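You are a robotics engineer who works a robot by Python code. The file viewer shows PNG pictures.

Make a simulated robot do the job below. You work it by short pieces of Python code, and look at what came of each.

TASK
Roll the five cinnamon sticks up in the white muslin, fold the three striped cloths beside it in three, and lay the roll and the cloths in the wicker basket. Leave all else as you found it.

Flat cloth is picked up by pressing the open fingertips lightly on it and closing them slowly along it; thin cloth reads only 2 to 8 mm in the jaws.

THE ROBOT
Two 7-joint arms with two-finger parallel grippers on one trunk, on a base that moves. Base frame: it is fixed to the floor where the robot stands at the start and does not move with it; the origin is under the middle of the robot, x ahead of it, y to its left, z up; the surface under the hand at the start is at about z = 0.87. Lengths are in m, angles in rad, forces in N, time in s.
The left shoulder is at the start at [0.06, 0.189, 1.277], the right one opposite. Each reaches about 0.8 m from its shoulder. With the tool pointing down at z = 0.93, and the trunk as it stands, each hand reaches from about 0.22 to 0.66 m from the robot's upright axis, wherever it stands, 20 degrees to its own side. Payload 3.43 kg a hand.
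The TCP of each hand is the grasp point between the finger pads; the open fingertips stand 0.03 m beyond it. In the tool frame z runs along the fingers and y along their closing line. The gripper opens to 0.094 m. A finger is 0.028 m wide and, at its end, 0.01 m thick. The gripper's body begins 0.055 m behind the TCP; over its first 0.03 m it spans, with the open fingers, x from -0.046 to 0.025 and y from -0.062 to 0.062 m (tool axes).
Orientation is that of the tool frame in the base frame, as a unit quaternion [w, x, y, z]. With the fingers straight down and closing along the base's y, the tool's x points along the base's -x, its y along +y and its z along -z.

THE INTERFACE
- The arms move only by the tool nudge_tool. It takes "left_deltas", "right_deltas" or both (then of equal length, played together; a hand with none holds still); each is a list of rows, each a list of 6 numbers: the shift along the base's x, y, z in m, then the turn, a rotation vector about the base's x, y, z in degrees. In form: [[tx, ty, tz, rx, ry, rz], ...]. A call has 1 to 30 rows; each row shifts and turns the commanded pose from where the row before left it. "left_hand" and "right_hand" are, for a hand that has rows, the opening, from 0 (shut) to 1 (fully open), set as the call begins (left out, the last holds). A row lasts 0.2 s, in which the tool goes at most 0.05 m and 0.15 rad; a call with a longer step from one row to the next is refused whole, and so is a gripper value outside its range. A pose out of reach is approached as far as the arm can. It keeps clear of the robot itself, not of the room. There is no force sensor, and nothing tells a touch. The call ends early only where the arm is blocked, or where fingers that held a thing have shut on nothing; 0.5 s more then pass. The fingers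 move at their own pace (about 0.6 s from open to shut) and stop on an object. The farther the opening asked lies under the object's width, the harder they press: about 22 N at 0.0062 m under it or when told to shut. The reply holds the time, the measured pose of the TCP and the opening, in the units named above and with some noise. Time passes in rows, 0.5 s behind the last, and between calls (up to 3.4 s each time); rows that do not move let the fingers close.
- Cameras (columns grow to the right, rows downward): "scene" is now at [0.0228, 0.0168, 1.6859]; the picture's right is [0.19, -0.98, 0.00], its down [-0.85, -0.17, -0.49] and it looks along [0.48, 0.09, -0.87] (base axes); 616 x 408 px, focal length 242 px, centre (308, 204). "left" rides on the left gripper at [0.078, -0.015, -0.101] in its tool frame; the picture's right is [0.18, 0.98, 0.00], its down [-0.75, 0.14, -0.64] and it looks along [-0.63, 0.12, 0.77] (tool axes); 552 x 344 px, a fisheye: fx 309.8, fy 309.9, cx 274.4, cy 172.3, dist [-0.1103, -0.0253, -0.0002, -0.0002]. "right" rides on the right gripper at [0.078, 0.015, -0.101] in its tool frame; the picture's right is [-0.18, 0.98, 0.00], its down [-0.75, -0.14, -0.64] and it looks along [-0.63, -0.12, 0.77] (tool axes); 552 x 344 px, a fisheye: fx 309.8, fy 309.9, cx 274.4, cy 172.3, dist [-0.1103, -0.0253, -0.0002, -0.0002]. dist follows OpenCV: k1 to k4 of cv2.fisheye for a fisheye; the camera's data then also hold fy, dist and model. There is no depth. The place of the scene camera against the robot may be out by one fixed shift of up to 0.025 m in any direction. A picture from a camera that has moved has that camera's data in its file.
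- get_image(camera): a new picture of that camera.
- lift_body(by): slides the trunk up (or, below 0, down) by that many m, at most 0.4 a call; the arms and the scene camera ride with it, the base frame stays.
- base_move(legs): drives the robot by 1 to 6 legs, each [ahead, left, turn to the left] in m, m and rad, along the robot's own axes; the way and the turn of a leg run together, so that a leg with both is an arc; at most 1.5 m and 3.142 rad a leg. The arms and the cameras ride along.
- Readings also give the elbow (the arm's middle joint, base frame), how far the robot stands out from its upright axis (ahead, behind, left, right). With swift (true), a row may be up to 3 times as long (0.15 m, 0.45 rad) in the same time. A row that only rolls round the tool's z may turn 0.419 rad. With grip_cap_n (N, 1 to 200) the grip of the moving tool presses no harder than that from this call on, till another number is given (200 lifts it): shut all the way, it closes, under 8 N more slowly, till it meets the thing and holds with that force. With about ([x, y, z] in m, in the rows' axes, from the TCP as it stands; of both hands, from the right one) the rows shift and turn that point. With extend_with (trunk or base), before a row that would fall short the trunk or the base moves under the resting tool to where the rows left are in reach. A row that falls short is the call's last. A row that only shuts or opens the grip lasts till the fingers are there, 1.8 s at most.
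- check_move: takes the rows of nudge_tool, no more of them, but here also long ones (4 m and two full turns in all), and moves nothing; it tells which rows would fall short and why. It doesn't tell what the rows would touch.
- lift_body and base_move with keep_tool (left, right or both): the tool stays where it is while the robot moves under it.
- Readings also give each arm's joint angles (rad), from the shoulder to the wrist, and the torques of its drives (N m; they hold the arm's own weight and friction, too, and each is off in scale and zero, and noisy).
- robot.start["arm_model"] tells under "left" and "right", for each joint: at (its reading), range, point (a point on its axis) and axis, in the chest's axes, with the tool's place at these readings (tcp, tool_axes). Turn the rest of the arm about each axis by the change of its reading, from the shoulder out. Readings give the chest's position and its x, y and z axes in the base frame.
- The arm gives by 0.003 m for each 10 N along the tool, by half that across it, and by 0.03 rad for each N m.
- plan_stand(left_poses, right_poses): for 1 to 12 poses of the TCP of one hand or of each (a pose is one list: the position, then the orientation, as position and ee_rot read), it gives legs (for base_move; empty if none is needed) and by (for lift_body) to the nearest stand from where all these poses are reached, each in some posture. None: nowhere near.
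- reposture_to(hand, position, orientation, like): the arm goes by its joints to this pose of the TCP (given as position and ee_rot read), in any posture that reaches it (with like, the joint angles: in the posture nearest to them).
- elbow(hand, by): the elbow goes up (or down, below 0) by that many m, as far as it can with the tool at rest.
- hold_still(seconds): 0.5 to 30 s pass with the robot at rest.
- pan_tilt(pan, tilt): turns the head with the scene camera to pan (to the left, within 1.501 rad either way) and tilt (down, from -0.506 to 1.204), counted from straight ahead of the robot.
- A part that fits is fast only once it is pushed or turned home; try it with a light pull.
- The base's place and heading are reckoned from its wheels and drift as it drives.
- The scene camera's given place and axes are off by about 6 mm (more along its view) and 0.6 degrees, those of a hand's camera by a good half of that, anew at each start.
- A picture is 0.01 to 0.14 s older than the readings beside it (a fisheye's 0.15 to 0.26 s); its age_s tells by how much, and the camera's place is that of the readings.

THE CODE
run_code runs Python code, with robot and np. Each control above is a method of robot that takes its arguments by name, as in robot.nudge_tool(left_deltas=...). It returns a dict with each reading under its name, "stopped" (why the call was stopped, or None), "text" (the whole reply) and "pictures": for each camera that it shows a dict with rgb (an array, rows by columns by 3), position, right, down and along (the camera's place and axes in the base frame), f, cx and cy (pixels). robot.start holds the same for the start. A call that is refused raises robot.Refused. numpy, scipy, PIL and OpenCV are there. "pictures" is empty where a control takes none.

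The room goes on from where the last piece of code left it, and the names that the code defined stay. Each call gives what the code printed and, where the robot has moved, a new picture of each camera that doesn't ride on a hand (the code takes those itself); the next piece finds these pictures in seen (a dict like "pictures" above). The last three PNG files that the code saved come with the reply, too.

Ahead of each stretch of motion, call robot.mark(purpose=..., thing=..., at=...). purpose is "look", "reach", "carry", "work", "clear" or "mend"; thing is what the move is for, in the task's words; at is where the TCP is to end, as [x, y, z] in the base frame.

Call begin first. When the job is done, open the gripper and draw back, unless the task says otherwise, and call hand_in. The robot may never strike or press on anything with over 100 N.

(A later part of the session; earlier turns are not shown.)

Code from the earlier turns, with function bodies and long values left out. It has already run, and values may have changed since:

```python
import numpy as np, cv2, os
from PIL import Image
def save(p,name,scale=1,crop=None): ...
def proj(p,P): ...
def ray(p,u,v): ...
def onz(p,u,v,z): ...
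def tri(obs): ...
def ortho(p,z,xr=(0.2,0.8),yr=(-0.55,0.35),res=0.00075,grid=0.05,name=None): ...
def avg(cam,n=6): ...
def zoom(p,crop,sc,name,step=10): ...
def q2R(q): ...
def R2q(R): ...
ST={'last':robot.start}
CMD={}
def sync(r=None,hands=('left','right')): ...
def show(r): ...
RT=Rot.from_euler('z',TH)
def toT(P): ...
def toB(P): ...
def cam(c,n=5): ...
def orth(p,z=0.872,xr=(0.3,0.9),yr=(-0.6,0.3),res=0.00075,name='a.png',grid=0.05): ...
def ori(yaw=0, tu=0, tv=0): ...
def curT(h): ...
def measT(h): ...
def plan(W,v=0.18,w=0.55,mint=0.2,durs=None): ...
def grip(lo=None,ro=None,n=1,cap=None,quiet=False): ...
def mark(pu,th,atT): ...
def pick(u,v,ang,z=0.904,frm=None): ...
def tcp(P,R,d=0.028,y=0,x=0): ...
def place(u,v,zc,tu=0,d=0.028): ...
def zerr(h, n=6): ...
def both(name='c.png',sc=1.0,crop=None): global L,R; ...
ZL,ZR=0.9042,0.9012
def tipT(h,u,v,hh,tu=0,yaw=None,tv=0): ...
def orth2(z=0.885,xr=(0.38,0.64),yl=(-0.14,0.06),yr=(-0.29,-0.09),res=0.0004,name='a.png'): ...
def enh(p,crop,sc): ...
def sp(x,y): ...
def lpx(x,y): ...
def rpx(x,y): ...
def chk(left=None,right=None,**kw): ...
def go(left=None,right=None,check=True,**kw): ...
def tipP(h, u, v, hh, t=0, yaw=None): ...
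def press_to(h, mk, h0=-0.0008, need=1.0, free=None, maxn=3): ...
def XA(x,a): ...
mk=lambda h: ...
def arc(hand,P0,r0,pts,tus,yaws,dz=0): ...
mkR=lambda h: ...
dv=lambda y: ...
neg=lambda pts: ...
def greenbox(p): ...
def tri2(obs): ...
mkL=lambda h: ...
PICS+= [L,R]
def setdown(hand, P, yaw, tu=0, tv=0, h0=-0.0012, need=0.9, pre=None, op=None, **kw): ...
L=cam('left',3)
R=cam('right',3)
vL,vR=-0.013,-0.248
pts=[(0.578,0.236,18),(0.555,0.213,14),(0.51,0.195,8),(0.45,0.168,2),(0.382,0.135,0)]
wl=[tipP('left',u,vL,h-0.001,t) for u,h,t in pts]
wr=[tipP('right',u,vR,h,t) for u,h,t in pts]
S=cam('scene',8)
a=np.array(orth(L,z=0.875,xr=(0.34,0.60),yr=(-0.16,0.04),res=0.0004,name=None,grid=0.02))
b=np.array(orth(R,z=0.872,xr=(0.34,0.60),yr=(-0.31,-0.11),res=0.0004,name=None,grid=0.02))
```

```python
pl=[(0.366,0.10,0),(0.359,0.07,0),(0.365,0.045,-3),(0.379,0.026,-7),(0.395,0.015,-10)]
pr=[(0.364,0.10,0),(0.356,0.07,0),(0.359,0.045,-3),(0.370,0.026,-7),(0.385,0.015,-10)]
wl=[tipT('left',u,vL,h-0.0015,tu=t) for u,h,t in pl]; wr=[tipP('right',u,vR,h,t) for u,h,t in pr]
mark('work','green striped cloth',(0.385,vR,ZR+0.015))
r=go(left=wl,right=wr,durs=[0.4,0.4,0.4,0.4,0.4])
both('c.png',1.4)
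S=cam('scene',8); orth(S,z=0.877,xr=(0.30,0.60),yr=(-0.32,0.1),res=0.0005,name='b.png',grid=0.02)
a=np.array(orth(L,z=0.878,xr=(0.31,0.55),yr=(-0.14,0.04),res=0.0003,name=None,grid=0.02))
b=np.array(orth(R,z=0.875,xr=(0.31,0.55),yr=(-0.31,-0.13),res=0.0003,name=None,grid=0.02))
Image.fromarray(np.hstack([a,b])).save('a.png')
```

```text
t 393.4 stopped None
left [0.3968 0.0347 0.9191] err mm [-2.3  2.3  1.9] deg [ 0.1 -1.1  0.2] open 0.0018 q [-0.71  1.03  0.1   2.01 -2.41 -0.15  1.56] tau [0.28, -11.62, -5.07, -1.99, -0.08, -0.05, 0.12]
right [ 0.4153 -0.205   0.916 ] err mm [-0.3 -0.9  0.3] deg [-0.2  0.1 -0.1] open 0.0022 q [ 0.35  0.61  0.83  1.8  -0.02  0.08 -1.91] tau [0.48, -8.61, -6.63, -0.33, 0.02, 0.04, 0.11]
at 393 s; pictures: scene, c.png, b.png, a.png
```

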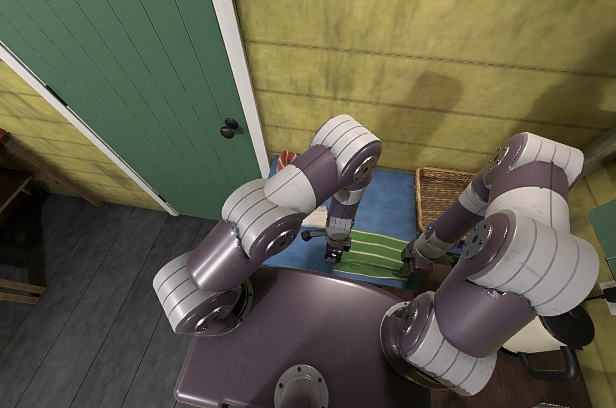

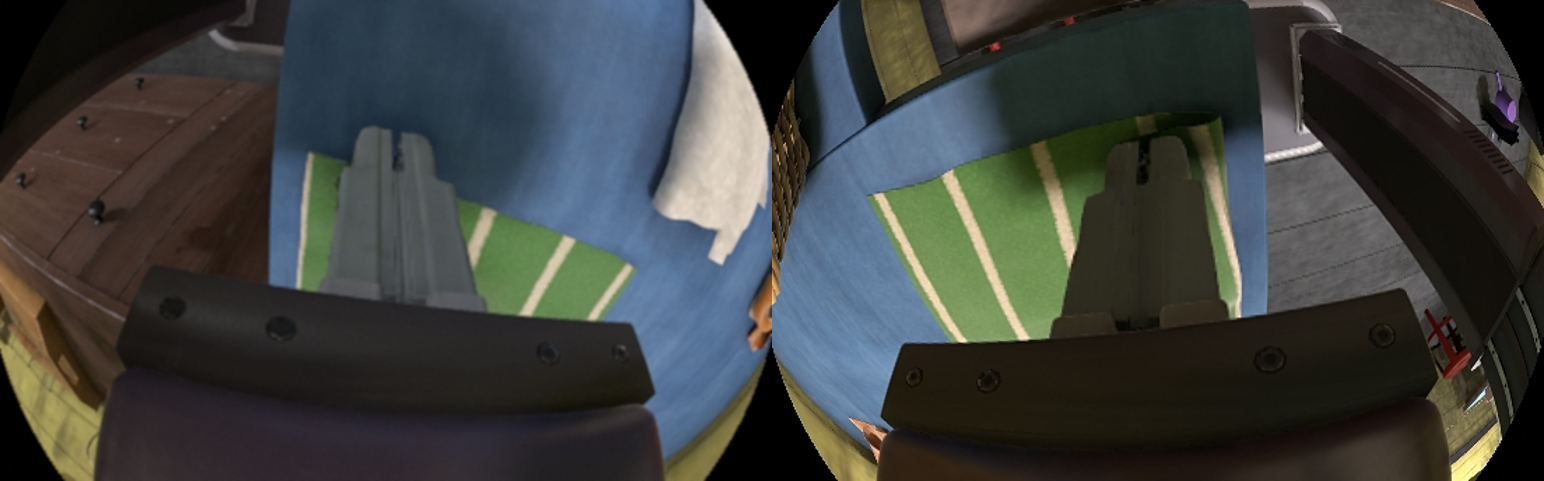

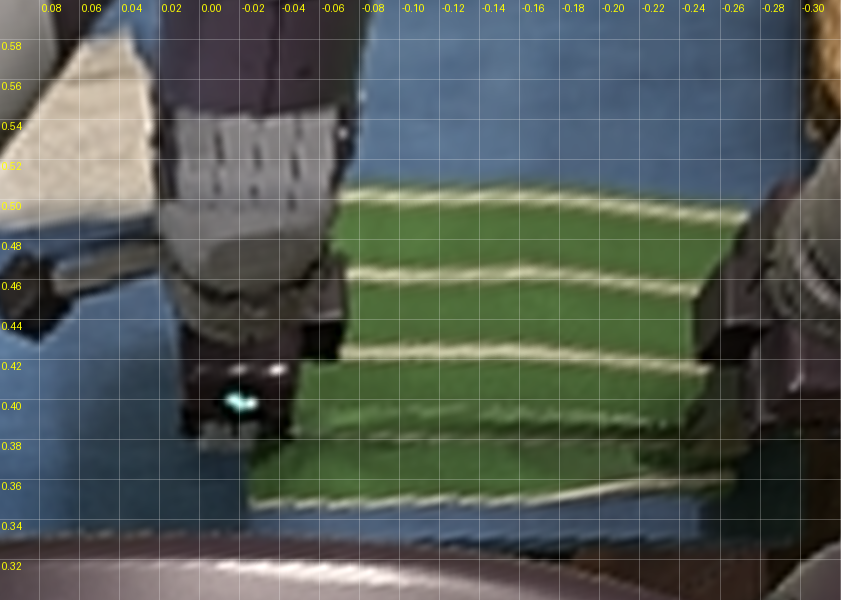

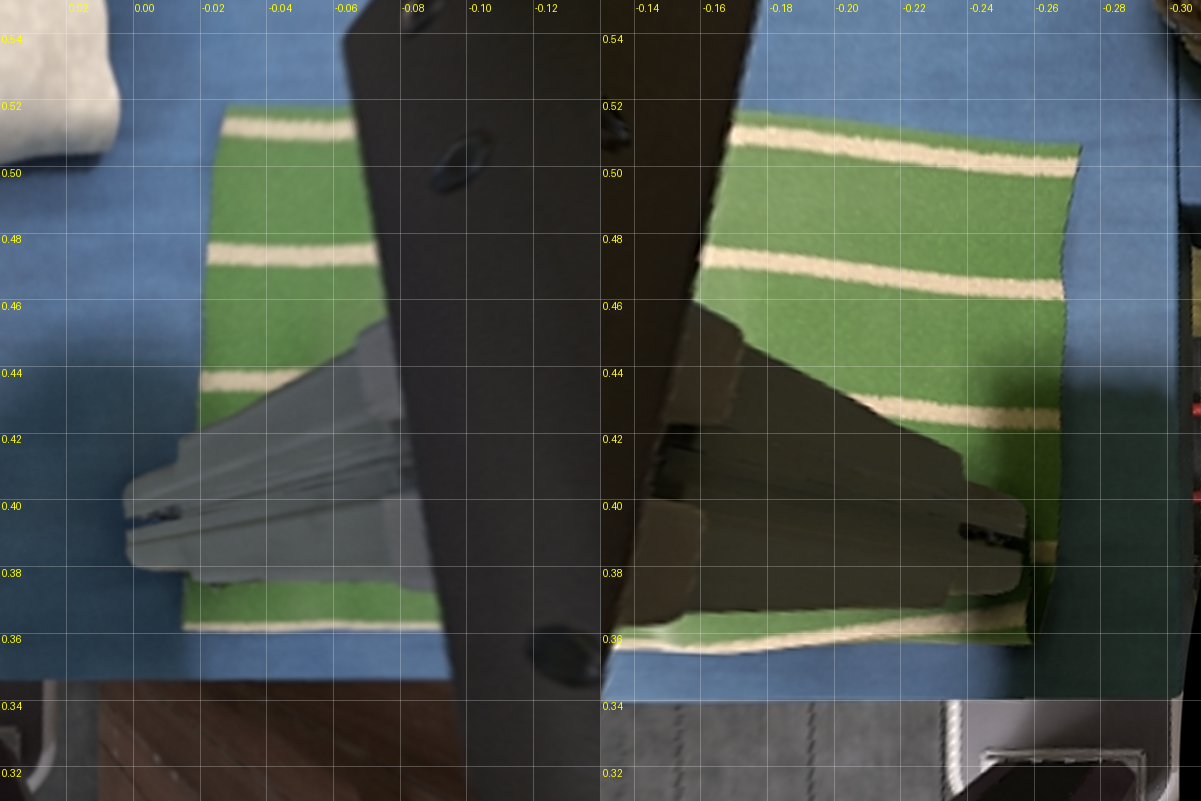

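```python
for h in ('left','right'):
    m=robot.start['arm_model'][h]
    js=m['joints'] if isinstance(m,dict) and 'joints' in m else m
    try:
        print(h,[np.round(j['range'],2).tolist() for j in js])
    except Exception as e: print(m)
wl=[tipT('left',0.406,vL,0.011-0.0015,tu=-7),tipT('left',0.45,vL,0.008-0.0015,tu=0),tipT('left',0.475,-0.025,0.03),tipT('left',0.505,-0.036,0.025)]
wr=[tipP('right',0.396,vR,0.011,-7),tipP('right',0.44,vR,0.008,0),tipT('right',0.47,-0.25,0.03),tipT('right',0.497,-0.253,0.025)]
print(chk(wl,wr,durs=[0.6,0.8,0.4,0.4]))
print(ST['last']['text'][-900:])
```

```text
{'at': [0.24574, 0.59533, 0.36303, 1.70396, 0.00611, 0.48398, -0.2447], 'range': [[-2.25147, 2.25147], [-0.31416, 2.70526], [-0.45379, 1.65806], [0.03491, 2.56563], [-2.86234, 2.86234], [-2.00713, 0.95993], [-3.00197, 3.00197]], 'point': [[0.058, 0.1879, -0.0993], [0.0578, 0.1878, 0.0007], [0.1439, 0.2094, 0.1323], [0.2892, 0.2458, 0.1954], [0.3578, 0.263, 0.1348], [0.4404, 0.2838, -0.0283], [0.4402, 0.2836, -0.0983]], 'axis': [[-0.0017, -0.0008, 1.0], [-0.2432, 0.97, 0.0004], [-0.2432, 0.97, 0.0004], [-0.2432, 0.97, 0.0004], [-0.4488, -0.1129, 0.8865], [-0.2485, 0.9686, -0.0025], [0.0022, 0.0031, 1.0]], 'slides': [False, False, False, False, False, False, False], 'tcp': [0.44, 0.2831, -0.2333], 'tool_axes': [[-1.0, -0.0066, 0.0022], [-0.0066, 1.0, -0.0031], [-0.0022, -0.0031, -1.0]]}
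{'at': [-0.47647, 0.46757, 0.48433, 1.94185, -0.00559, 0.25464, 0.47508], 'range': [[-2.25147, 2.25147], [-0.31416, 2.70526], [-0.45379, 1.65806], [0.03491, 2.56563], [-2.86234, 2.86234], [-2.00713, 0.95993], [-3.00197, 3.00197]], 'point': [[0.058, -0.1898, -0.0996], [0.0578, -0.1898, 0.0004], [0.1212, -0.1571, 0.1422], [0.2538, -0.0886, 0.2064], [0.3027, -0.0634, 0.1311], [0.3431, -0.0426, -0.0472], [0.3429, -0.0428, -0.1172]], 'axis': [[0.0017, 0.0008, -1.0], [-0.4587, 0.8886, -0.0001], [-0.4587, 0.8886, -0.0001], [-0.4587, 0.8886, -0.0001], [0.2197, 0.1133, -0.969], [-0.4635, 0.8861, -0.0015], [-0.0036, -0.0035, -1.0]], 'slides': [False, False, False, False, False, False, False], 'tcp': [0.3424, -0.0433, -0.2522], 'tool_axes': [[-1.0, -0.007, 0.0036], [-0.007, 1.0, -0.0035], [-0.0036, -0.0035, -1.0]]}
CHECK (11 rows): left hand would fall short: row 7, 8, 9 (row 7: the arm can't take that pose from this posture; short by 0.008 m and 0.017 rad; another posture of the arm reaches the last pose; with extend_with the robot looks for a place from which the rows are in reach)
False
.058]
left_opening: 0.0018
left_joint angles: [-0.709, 1.031, 0.099, 2.011, -2.409, -0.154, 1.559]
left_joint torques: [0.28, -11.62, -5.07, -1.99, -0.08, -0.05, 0.12]
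left_elbow: [0.3978, 0.0592, 1.3931]
right_position: [0.4153, -0.205, 0.916]
right_ee_rot: [0.042, 0.742, -0.664, -0.077]
right_opening: 0.0022
right_joint angles: [0.349, 0.613, 0.827, 1.801, -0.021, 0.075, -1.906]
right_joint torques: [0.48, -8.61, -6.63, -0.33, 0.02, 0.04, 0.11]
right_elbow: [0.441, -0.2109, 1.392]
left joints allow a turn about the tool's z of: [4.887, -1.396]
right joints allow a turn about the tool's z of: [6.283, -3.84]
trunk travel left (down, up): [-0.847, 0.143]
robot x, y, heading: [0.1164, 0.032, 0.107]
stands out: [0.38, 0.25, 0.28, 0.38]
chest position: [0.1178, 0.0305, 1.275]
chest axes: [[0.9945, 0.105, -0.0015], [-0.105, 0.9945, 0.0012], [0.0016, -0.001, 1.0]]
head pan, tilt: [0.19, 1.054]
at 393 s; pictures: scene
```

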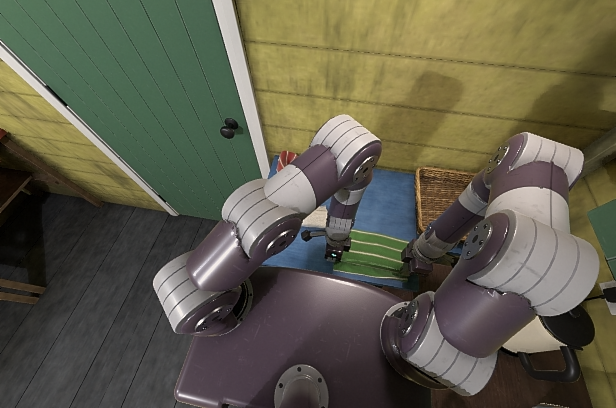

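```python
wl=[tipT('left',0.406,vL,0.011-0.0015,tu=-10),tipT('left',0.448,vL,0.008-0.0015,tu=-10),tipT('left',0.455,vL-0.003,0.04,tu=-10)]
wr=[tipP('right',0.396,vR,0.011,-7),tipP('right',0.44,vR,0.008,-3),tipT('right',0.465,-0.25,0.035)]
mark('clear','green striped cloth',(0.465,-0.25,ZR+0.035))
r=go(left=wl,right=wr,lo=0.018,ro=0.018,cap=20,durs=[0.6,0.8,0.4])
both('c.png',1.4)
S=cam('scene',8); orth(S,z=0.877,xr=(0.30,0.60),yr=(-0.32,0.1),res=0.0005,name='b.png',grid=0.02)
a=np.array(orth(L,z=0.878,xr=(0.31,0.55),yr=(-0.14,0.04),res=0.0003,name=None,grid=0.02))
b=np.array(orth(R,z=0.875,xr=(0.31,0.55),yr=(-0.31,-0.13),res=0.0003,name=None,grid=0.02))
Image.fromarray(np.hstack([a,b])).save('a.png')
```

```text
t 396.2 stopped None
left [0.4563 0.0385 0.9448] err mm [-2.8  2.3  1.1] deg [ 0.1 -1.3  0.3] open 0.0178 q [-0.61  1.06 -0.06  1.95 -2.86 -0.32  1.92] tau [0.0, -13.19, -6.27, -3.19, 0.03, -0.1, 0.14]
right [ 0.4903 -0.1968  0.9365] err mm [-0.  -1.   0.3] deg [-0.   0.5 -0. ] open 0.0182 q [ 0.26  0.5   0.89  1.66 -0.03  0.1  -1.81] tau [0.56, -9.6, -8.08, -1.17, 0.02, -0.12, 0.07]
at 396 s; pictures: scene, c.png, b.png, a.png
```

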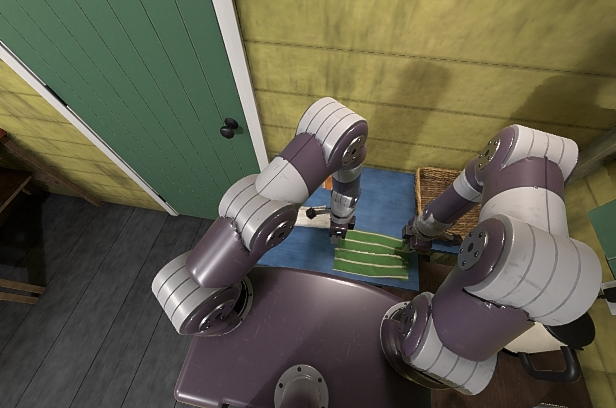

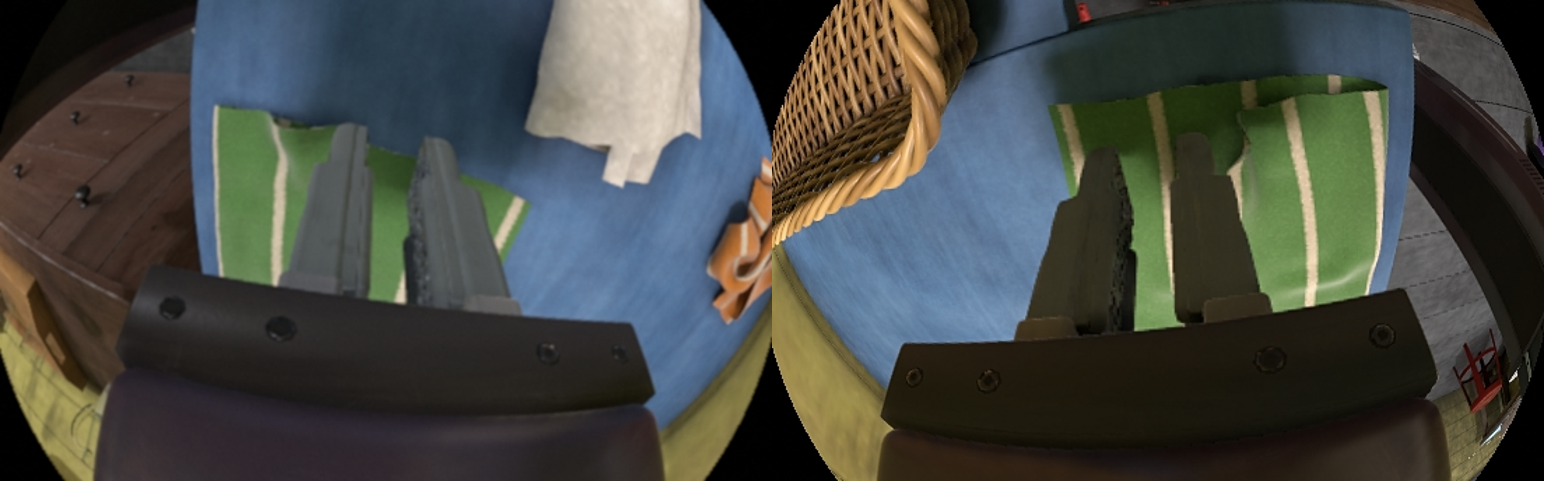

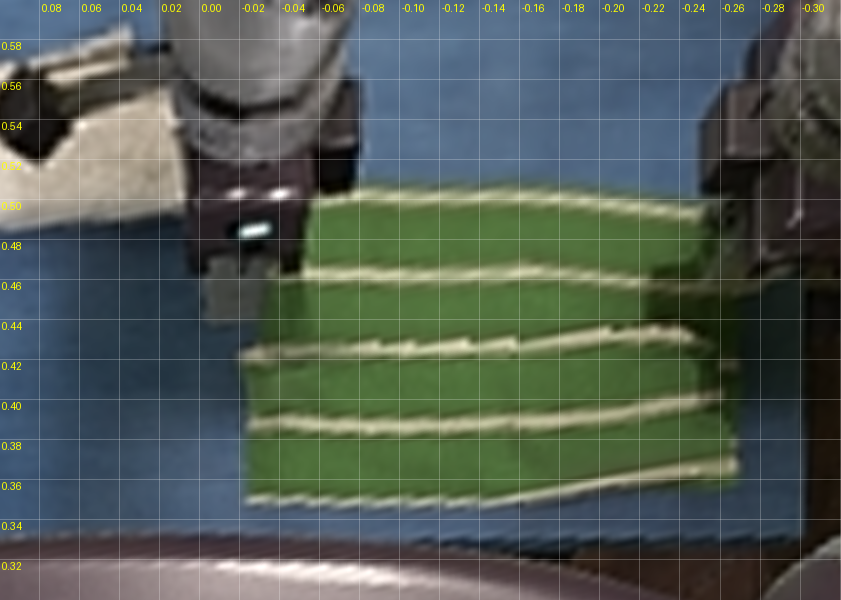

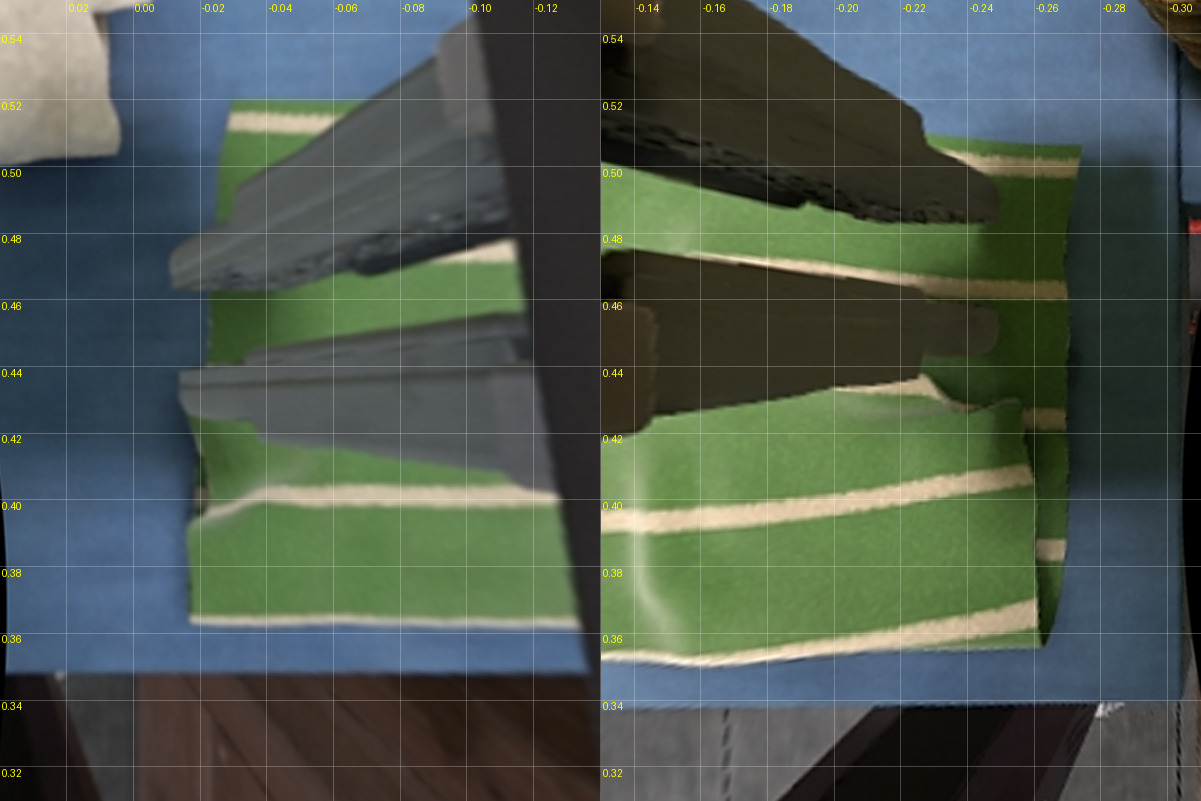

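```python
def repost(hand,pose,like):
    p=toB(np.array(pose[0])); q=(RT*pose[1]).as_quat(); q=[q[3],q[0],q[1],q[2]]
    r=robot.reposture_to(hand=hand,position=[float(x) for x in p],orientation=[float(x) for x in q],like=like); ST['last']=r
    CMD[hand]=(p,RT*pose[1]); show(r); return r
mark('reach','green striped cloth',(0.503,-0.043,ZL))
r=repost('left',tipT('left',0.495,-0.04,0.06),[-0.62,0.7,0.5,1.6,0,0.35,-0.9])
r=go(left=[tipT('left',0.502,-0.042,0.025)],right=[tipT('right',0.496,-0.254,0.025,yaw=86)],lo=0.026,ro=0.026,cap=20,durs=[0.6])
both('c.png',1.4)
a=np.array(orth(L,z=0.875,xr=(0.42,0.56),yr=(-0.12,0.02),res=0.00025,name=None,grid=0.01))
b=np.array(orth(R,z=0.872,xr=(0.42,0.56),yr=(-0.31,-0.17),res=0.00025,name=None,grid=0.01))
Image.fromarray(np.hstack([a,b])).save('a.png')
```

```text
t 400.1 stopped None
left [0.4961 0.0165 0.9647] err mm [-0.2  0.2  0.5] deg [-0.   0.2 -0. ] open 0.0178 q [-0.66  1.06 -0.14  1.92  0.    0.3  -0.91] tau [0.0, -13.82, -6.88, -3.78, -0.16, 0.03, 0.21]
right [ 0.4899 -0.1966  0.9365] err mm [-0.4 -0.8  0.3] deg [-0.   0.5 -0. ] open 0.0182 q [ 0.26  0.48  0.91  1.65 -0.03  0.1  -1.81] tau [0.36, -9.02, -8.68, -1.5, 0.04, 0.0, 0.12]
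t 401.1 stopped None
left [0.5035 0.0151 0.929 ] err mm [-0.   0.  -0.2] deg [ 0.1  0.2 -0. ] open 0.0257 q [-0.65  1.16 -0.12  1.83  0.    0.27 -0.92] tau [-0.32, -14.47, -6.61, -3.48, -0.13, 0.07, 0.22]
right [ 0.5211 -0.1966  0.9265] err mm [-0.5 -0.4  0.3] deg [ 0.2  0.6 -0.2] open 0.0261 q [ 0.25  0.58  0.85  1.54  0.01  0.18 -1.76] tau [0.51, -10.26, -8.03, -1.56, 0.07, -0.05, 0.06]
at 401 s; pictures: scene, c.png, a.png
```

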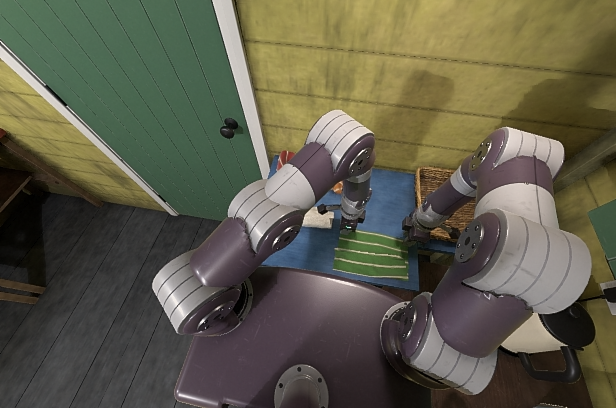

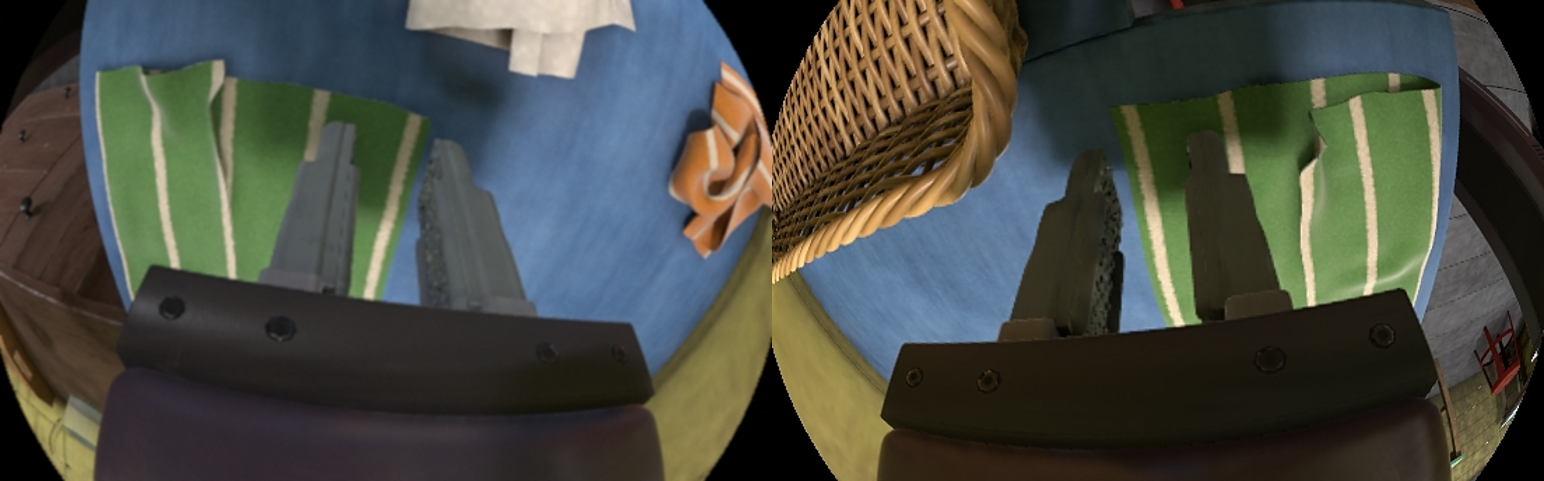

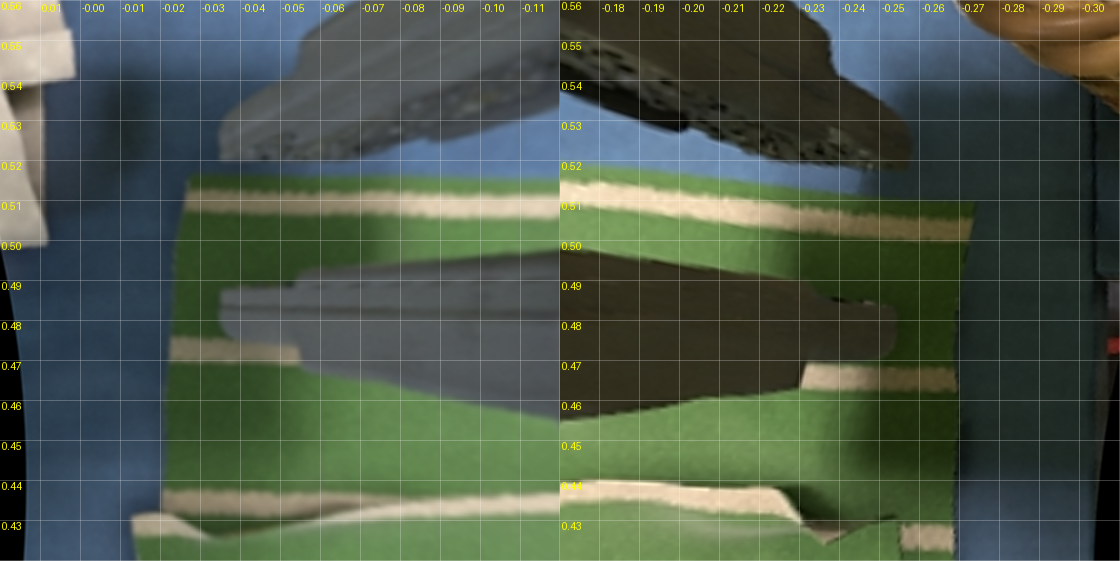

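```python
def pinch2(PL,PR,yL,yR,sg,hL=-0.0012,hR=-0.0012,tL=None,tR=None,op=0.026,look=True):
    # both hands: edge pinch. sg=-1: cloth lies toward the robot from the edge
    tL=0.8*sg if tL is None else tL; tR=0.8*sg if tR is None else tR
    mL=lambda h,P=PL: tipT('left',P[0],P[1],h,tu=tL,yaw=yL); mR=lambda h,P=PR: tipT('right',P[0],P[1],h,tu=tR,yaw=yR)
    go(left=[mL(0.014),mL(0.004)],right=[mR(0.014),mR(0.004)],durs=[0.3,0.3],quiet=True)
    fL,fR=zerr('left',6)[2],zerr('right',6)[2]
    go(left=[mL(hL)],right=[mR(hR)],durs=[0.3],quiet=True)
    for i in range(3):
        eL,eR=zerr('left',6)[2]-fL,zerr('right',6)[2]-fR
        print('h',round(hL,4),round(hR,4),'excess',round(eL,1),round(eR,1))
        if (eL>=0.6 and eR>=0.6) or i==2: break
        if eL<0.6: hL-=0.001*min(1.6,max(0.9,1.3-eL))
        if eR<0.6: hR-=0.001*min(1.6,max(0.9,1.3-eR))
        go(left=[mL(hL)],right=[mR(hR)],durs=[0.2],quiet=True)
    both('c.png',1.4)
    a=np.array(orth(L,z=0.875,xr=(PL[0]-0.05,PL[0]+0.05),yr=(PL[1]-0.06,PL[1]+0.04),res=0.00017,name=None,grid=0.01))
    b=np.array(orth(R,z=0.872,xr=(PR[0]-0.05,PR[0]+0.05),yr=(PR[1]-0.04,PR[1]+0.06),res=0.00017,name=None,grid=0.01))
    n=min(a.shape[0],b.shape[0]); Image.fromarray(np.hstack([a[:n],b[:n]])).save('a.png')
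    PL2=PL+sg*dv(yL+90)*(op/2-0.001); PR2=PR+sg*dv(yR-90)*(op/2-0.001)
    r=go(left=[mL(hL,PL2)],right=[mR(hR,PR2)],lo=0,ro=0,cap=9,durs=[1.2],quiet=True)
    print('openings',r['left_opening'],r['right_opening']); both('c.png',1.4)
    return PL2,PR2
PL2,PR2=pinch2(np.array([0.507,-0.045]),np.array([0.499,-0.254]),-90,87,-1,hL=-0.0005)
```

```text
h -0.0005 -0.0012 excess 1.6 0.7
openings 0.0023 0.0023
at 405 s; pictures: scene, a.png, c.png
```

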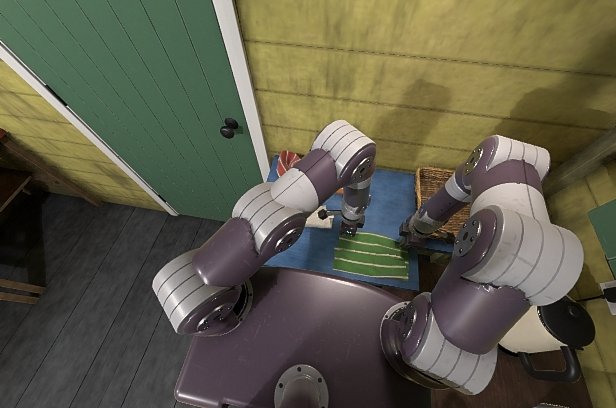

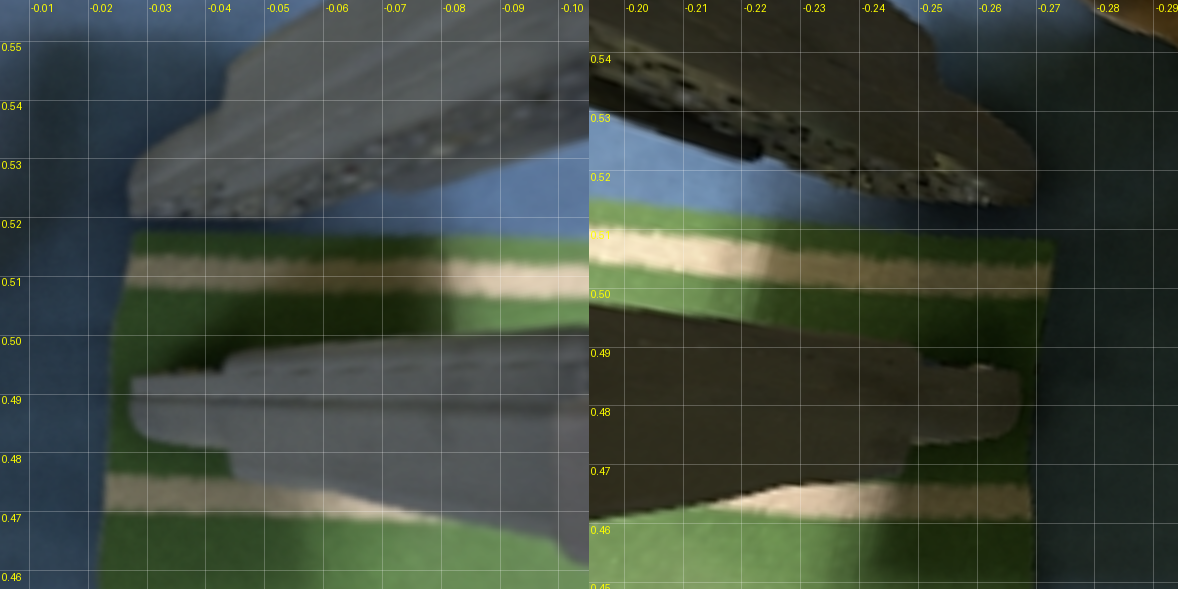

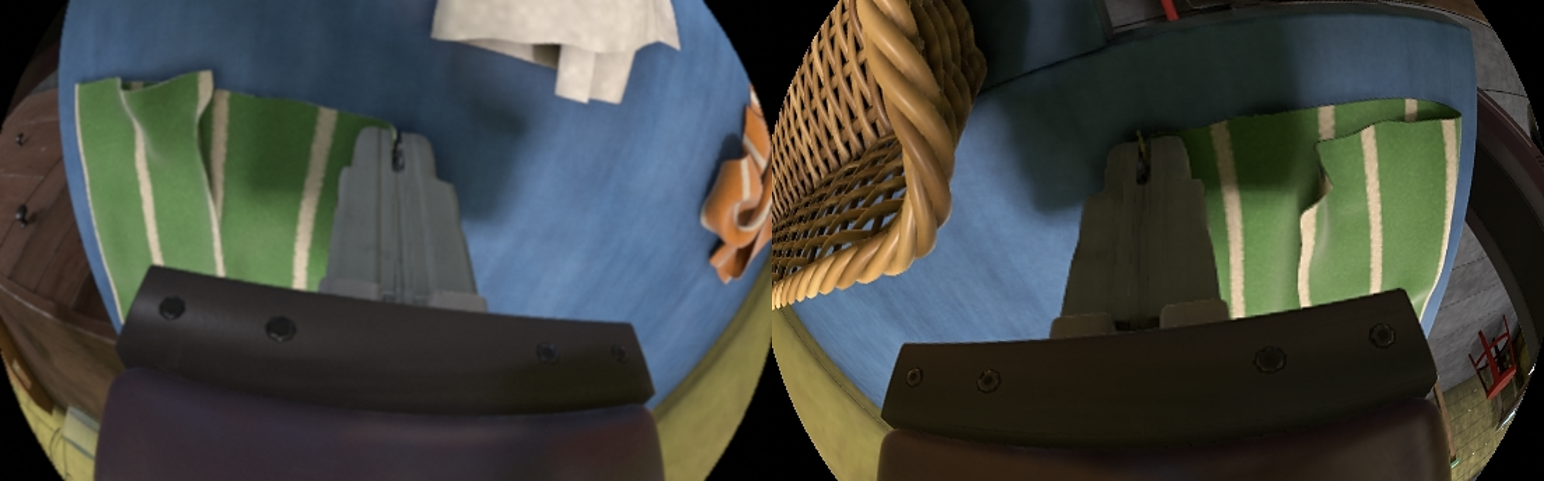

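```python
def foldpath(hand,P0,P1,y0,y1,hf=0.016,n=6,dz=0):
    P0=np.array(P0);P1=np.array(P1); r=np.linalg.norm(P1-P0)/2; out=[]
    for k in range(1,n+1):
        a=np.pi*k/n; f=(1-np.cos(a))/2; f=0.7*f+0.3*k/n
        q=P0+(P1-P0)*f; h=0.78*r*np.sin(a)+hf*k/n
        out.append(tipT(hand,q[0],q[1],h+dz,yaw=y0+(y1-y0)*k/n))
    return out
EL=np.array([0.381,-0.041]); ER=np.array([0.381,-0.250])
wl=foldpath('left',PL2,EL,-90,-90); wr=foldpath('right',PR2,ER,87,90)
mark('work','green striped cloth',(ER[0],ER[1],ZR+0.016))
r=go(left=wl,right=wr,lo=0,ro=0,cap=15,durs=[0.3]*6)
both('a.png',1.4)
wl=[tipT('left',EL[0]-0.01,EL[1],0.014),tipT('left',EL[0]-0.036,EL[1],0.012)]
wr=[tipT('right',ER[0]-0.01,ER[1],0.014),tipT('right',ER[0]-0.036,ER[1],0.012)]
mark('clear','green striped cloth',(ER[0]-0.036,ER[1],ZR+0.04))
r=go(left=wl,right=wr,lo=0.018,ro=0.018,cap=20,durs=[0.6,0.6])
both('c.png',1.4)
```

```text
t 406.9 stopped None
left [0.3832 0.003  0.9198] err mm [ 0.   0.6 -0.4] deg [ 0.1  0.1 -0. ] open 0.0022 q [-0.88  1.06  0.01  2.11 -0.   -0.04 -0.68] tau [0.38, -12.31, -5.29, -2.24, 0.05, 0.02, 0.1]
right [ 0.4057 -0.2058  0.9173] err mm [-1.2 -0.5  0.1] deg [-0.2  0.3 -0.3] open 0.0022 q [ 0.36  0.39  1.12  1.77  0.03 -0.14 -1.96] tau [0.07, -7.72, -7.29, -0.04, 0.07, 0.1, 0.16]
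t 408.7 stopped None
left [ 0.347  -0.001   0.9163] err mm [-0.4  0.7  0.1] deg [ 0.2  0.1 -0. ] open 0.0182 q [-0.98  1.05  0.05  2.16  0.01 -0.12 -0.59] tau [0.44, -11.67, -5.25, -1.97, -0.13, 0.15, 0.19]
right [ 0.3704 -0.2094  0.9136] err mm [-0.7 -0.1  0.4] deg [-0.   0.3 -0.3] open 0.0182 q [ 0.43  0.37  1.18  1.83  0.01 -0.24 -2.01] tau [0.96, -6.19, -7.04, 0.44, 0.13, 0.08, 0.12]
at 409 s; pictures: scene, a.png, c.png
```

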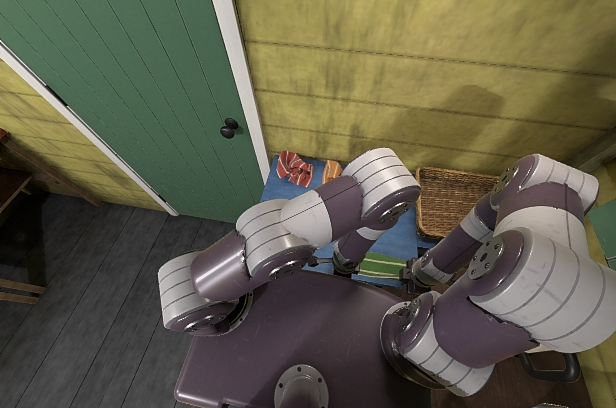

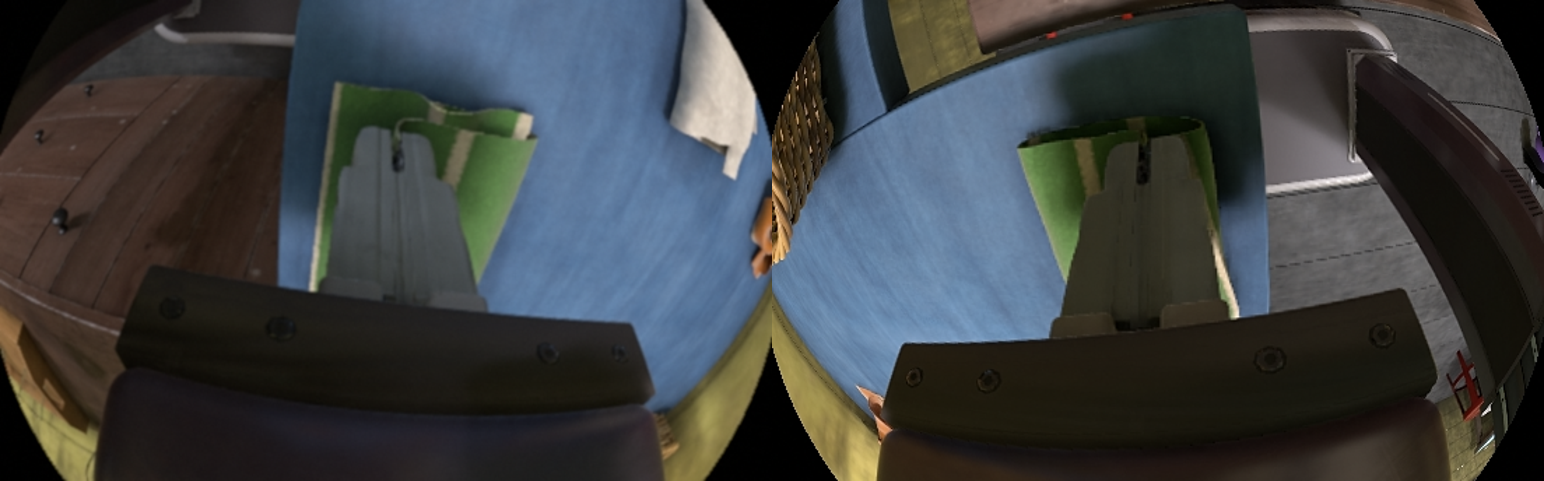

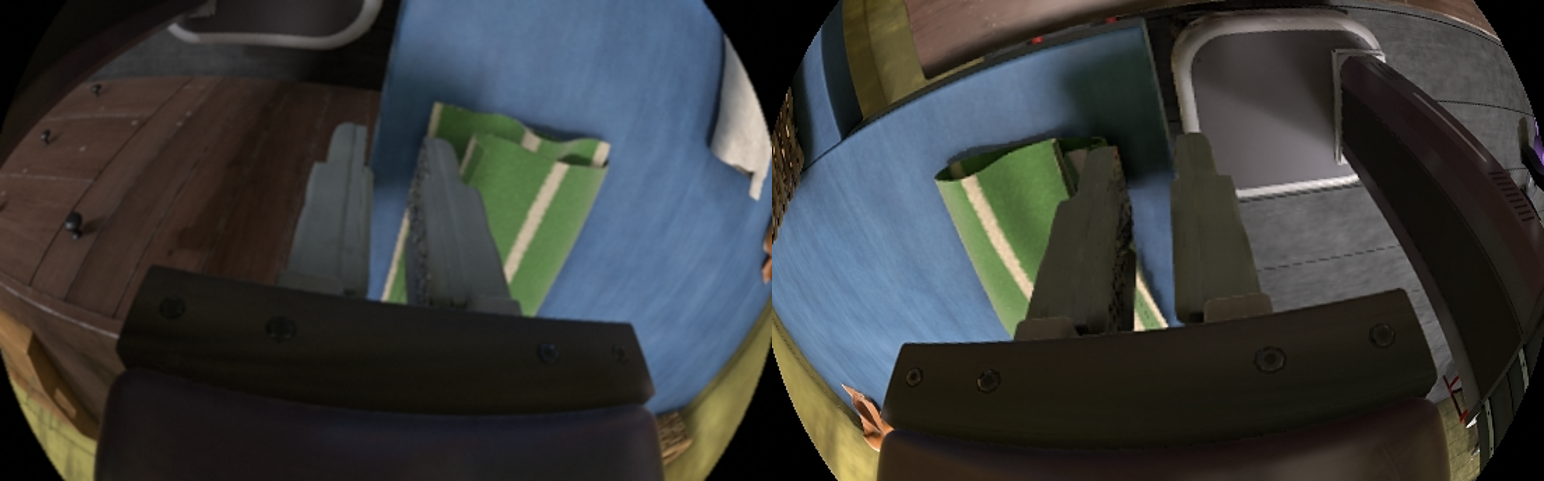

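```python
r=go(left=[tipT('left',0.348,-0.035,0.045),tipT('left',0.42,0.02,0.10)],right=[tipT('right',0.348,-0.25,0.045),tipT('right',0.43,-0.235,0.10)],v=0.18)
both('c.png',1.4)
S=cam('scene',8); orth(S,z=0.879,xr=(0.30,0.52),yr=(-0.32,0.04),res=0.0003,name='b.png',grid=0.02)
a=np.array(orth(L,z=0.880,xr=(0.32,0.47),yr=(-0.16,0.02),res=0.00025,name=None,grid=0.02))
b=np.array(orth(R,z=0.877,xr=(0.32,0.47),yr=(-0.29,-0.11),res=0.00025,name=None,grid=0.02))
Image.fromarray(np.hstack([a,b])).save('a.png')
```

```text
t 410.8 stopped None
left [0.416  0.0678 1.0043] err mm [1.  0.4 0.1] deg [-0.   0.3 -0. ] open 0.0182 q [-0.65  0.77  0.02  2.27  0.03  0.08 -0.94] tau [0.15, -10.39, -5.51, -2.89, -0.09, 0.11, 0.18]
right [ 0.4537 -0.1851  1.0013] err mm [-0.1 -0.3  0.1] deg [ 0.2  0.2 -0.2] open 0.0182 q [ 0.24  0.23  0.86  1.93  0.02  0.12 -1.83] tau [0.61, -7.14, -7.92, -1.67, 0.02, -0.06, 0.11]
at 411 s; pictures: scene, c.png, b.png, a.png
```

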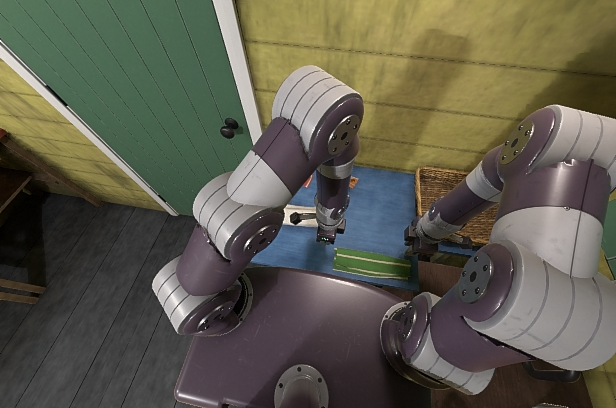

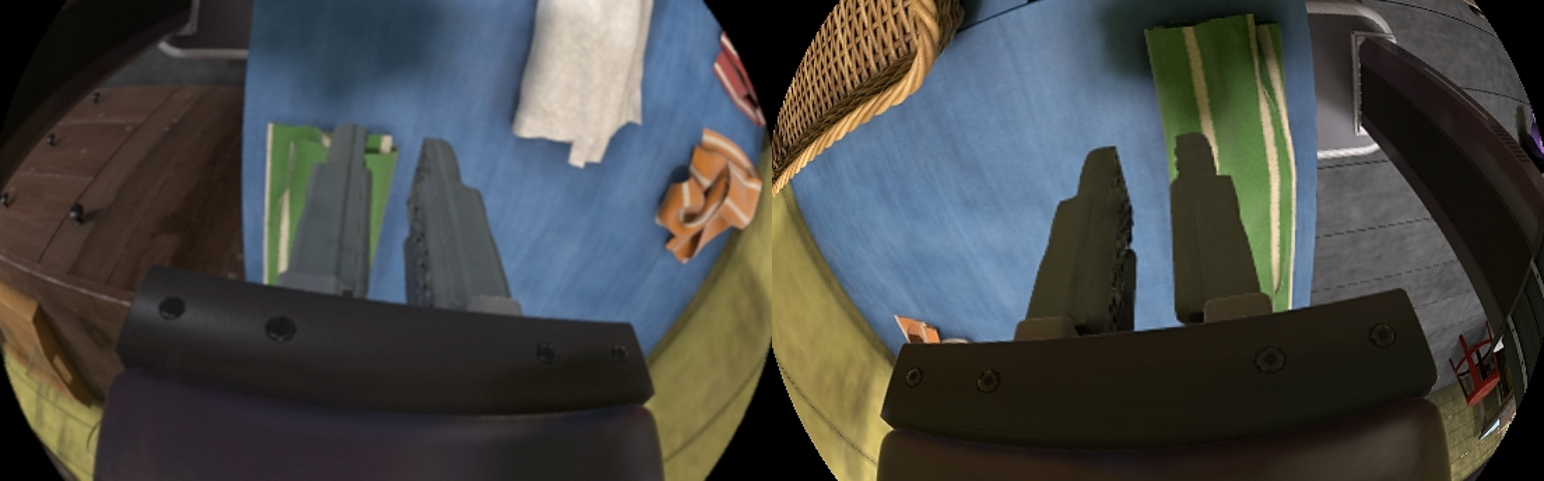

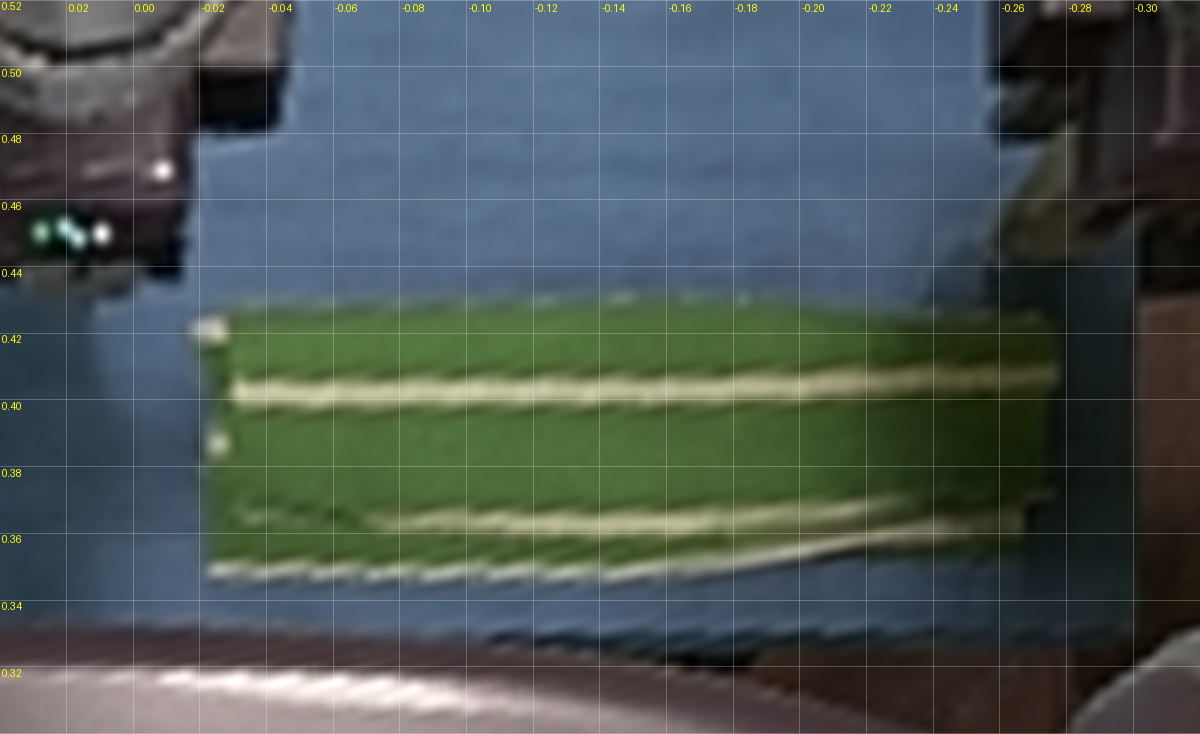

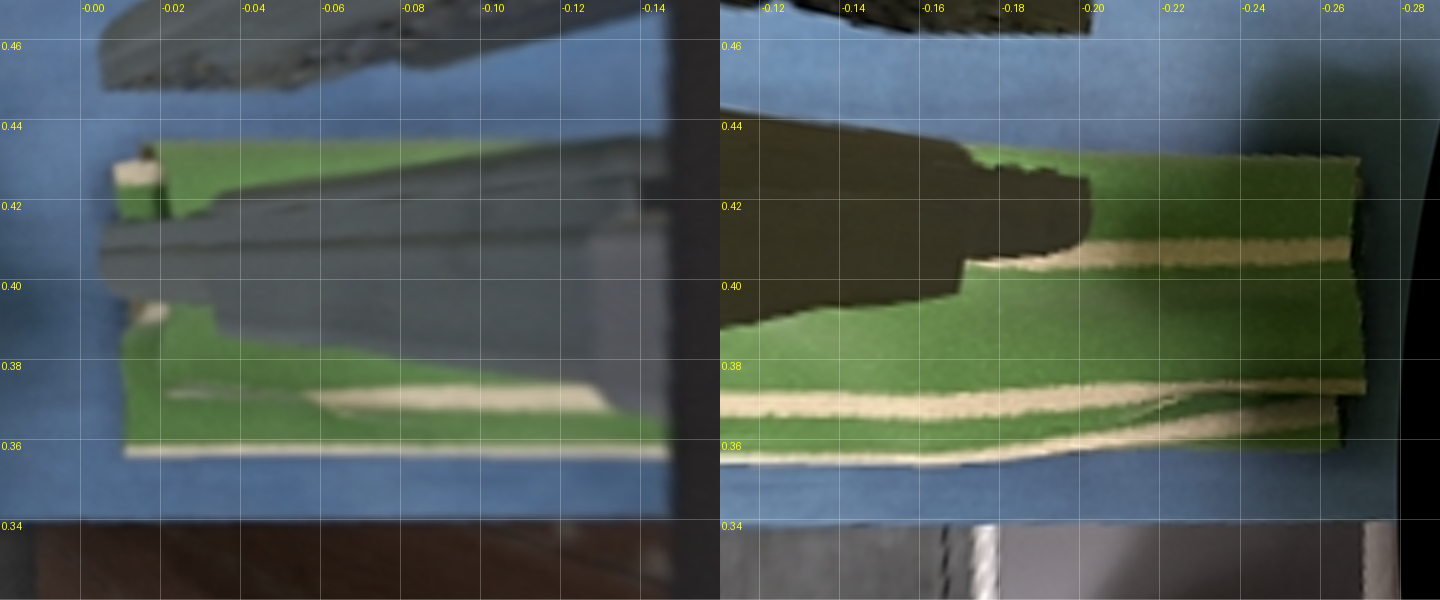

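```python
for i,p in enumerate(PICS):
    print(i,np.round(p['position'],3),np.round(proj(p,np.array([0.71,0.01,0.885])),0),np.round(proj(p,np.array([0.72,0.19,0.885])),0))
def orthos(idx,xr,yr,z=0.88,res=0.0003,name='a.png',grid=0.02):
    Image.fromarray(np.hstack([np.array(orth(PICS[i] if isinstance(i,int) else i,z=z,xr=xr,yr=yr,res=res,name=None,grid=grid)) for i in idx])).save(name)
orthos([10,15],(0.63,0.83),(-0.10,0.10),res=0.00027,name='a.png')
orthos([12,0],(0.63,0.83),(-0.10,0.10),res=0.00027,name='b.png')
orthos([6,1],(0.63,0.83),(-0.10,0.10),res=0.00027,name='c.png')
```

```text
0 [0.605 0.218 1.006] [346. 287.] [475. 102.]
1 [ 0.471 -0.038  1.009] [554.  79.] [-10000. -10000.]
2 [ 0.444 -0.359  1.133] [156. 267.] [192. 311.]
3 [0.557 0.205 1.005] [395. 280.] [518. 112.]
4 [ 0.444 -0.358  1.133] [156. 266.] [192. 311.]
5 [0.495 0.227 1.005] [443. 284.] [541. 149.]
6 [0.564 0.109 1.075] [425. 139.] [481. -24.]
7 [ 0.547 -0.277  1.073] [186. 270.] [225. 323.]
8 [0.644 0.219 1.116] [300. 189.] [364.  22.]
9 [0.538 0.328 1.021] [300. 336.] [411. 267.]
10 [ 0.621 -0.026  1.011] [77. 72.] [143. 276.]
11 [0.583 0.249 1.117] [344. 217.] [415.  77.]
12 [ 0.597 -0.128  1.113] [181. 145.] [227. 257.]
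13 [ 0.638 -0.016  1.036] [398. -34.] [-10000. -10000.]
14 [ 0.452 -0.217  1.073] [440. 244.] [509. 237.]
15 [0.588 0.065 1.061] [417.  90.] [-10000. -10000.]
16 [ 0.523 -0.206  1.058] [464. 215.] [528. 214.]
at 411 s; pictures: a.png, b.png, c.png
```

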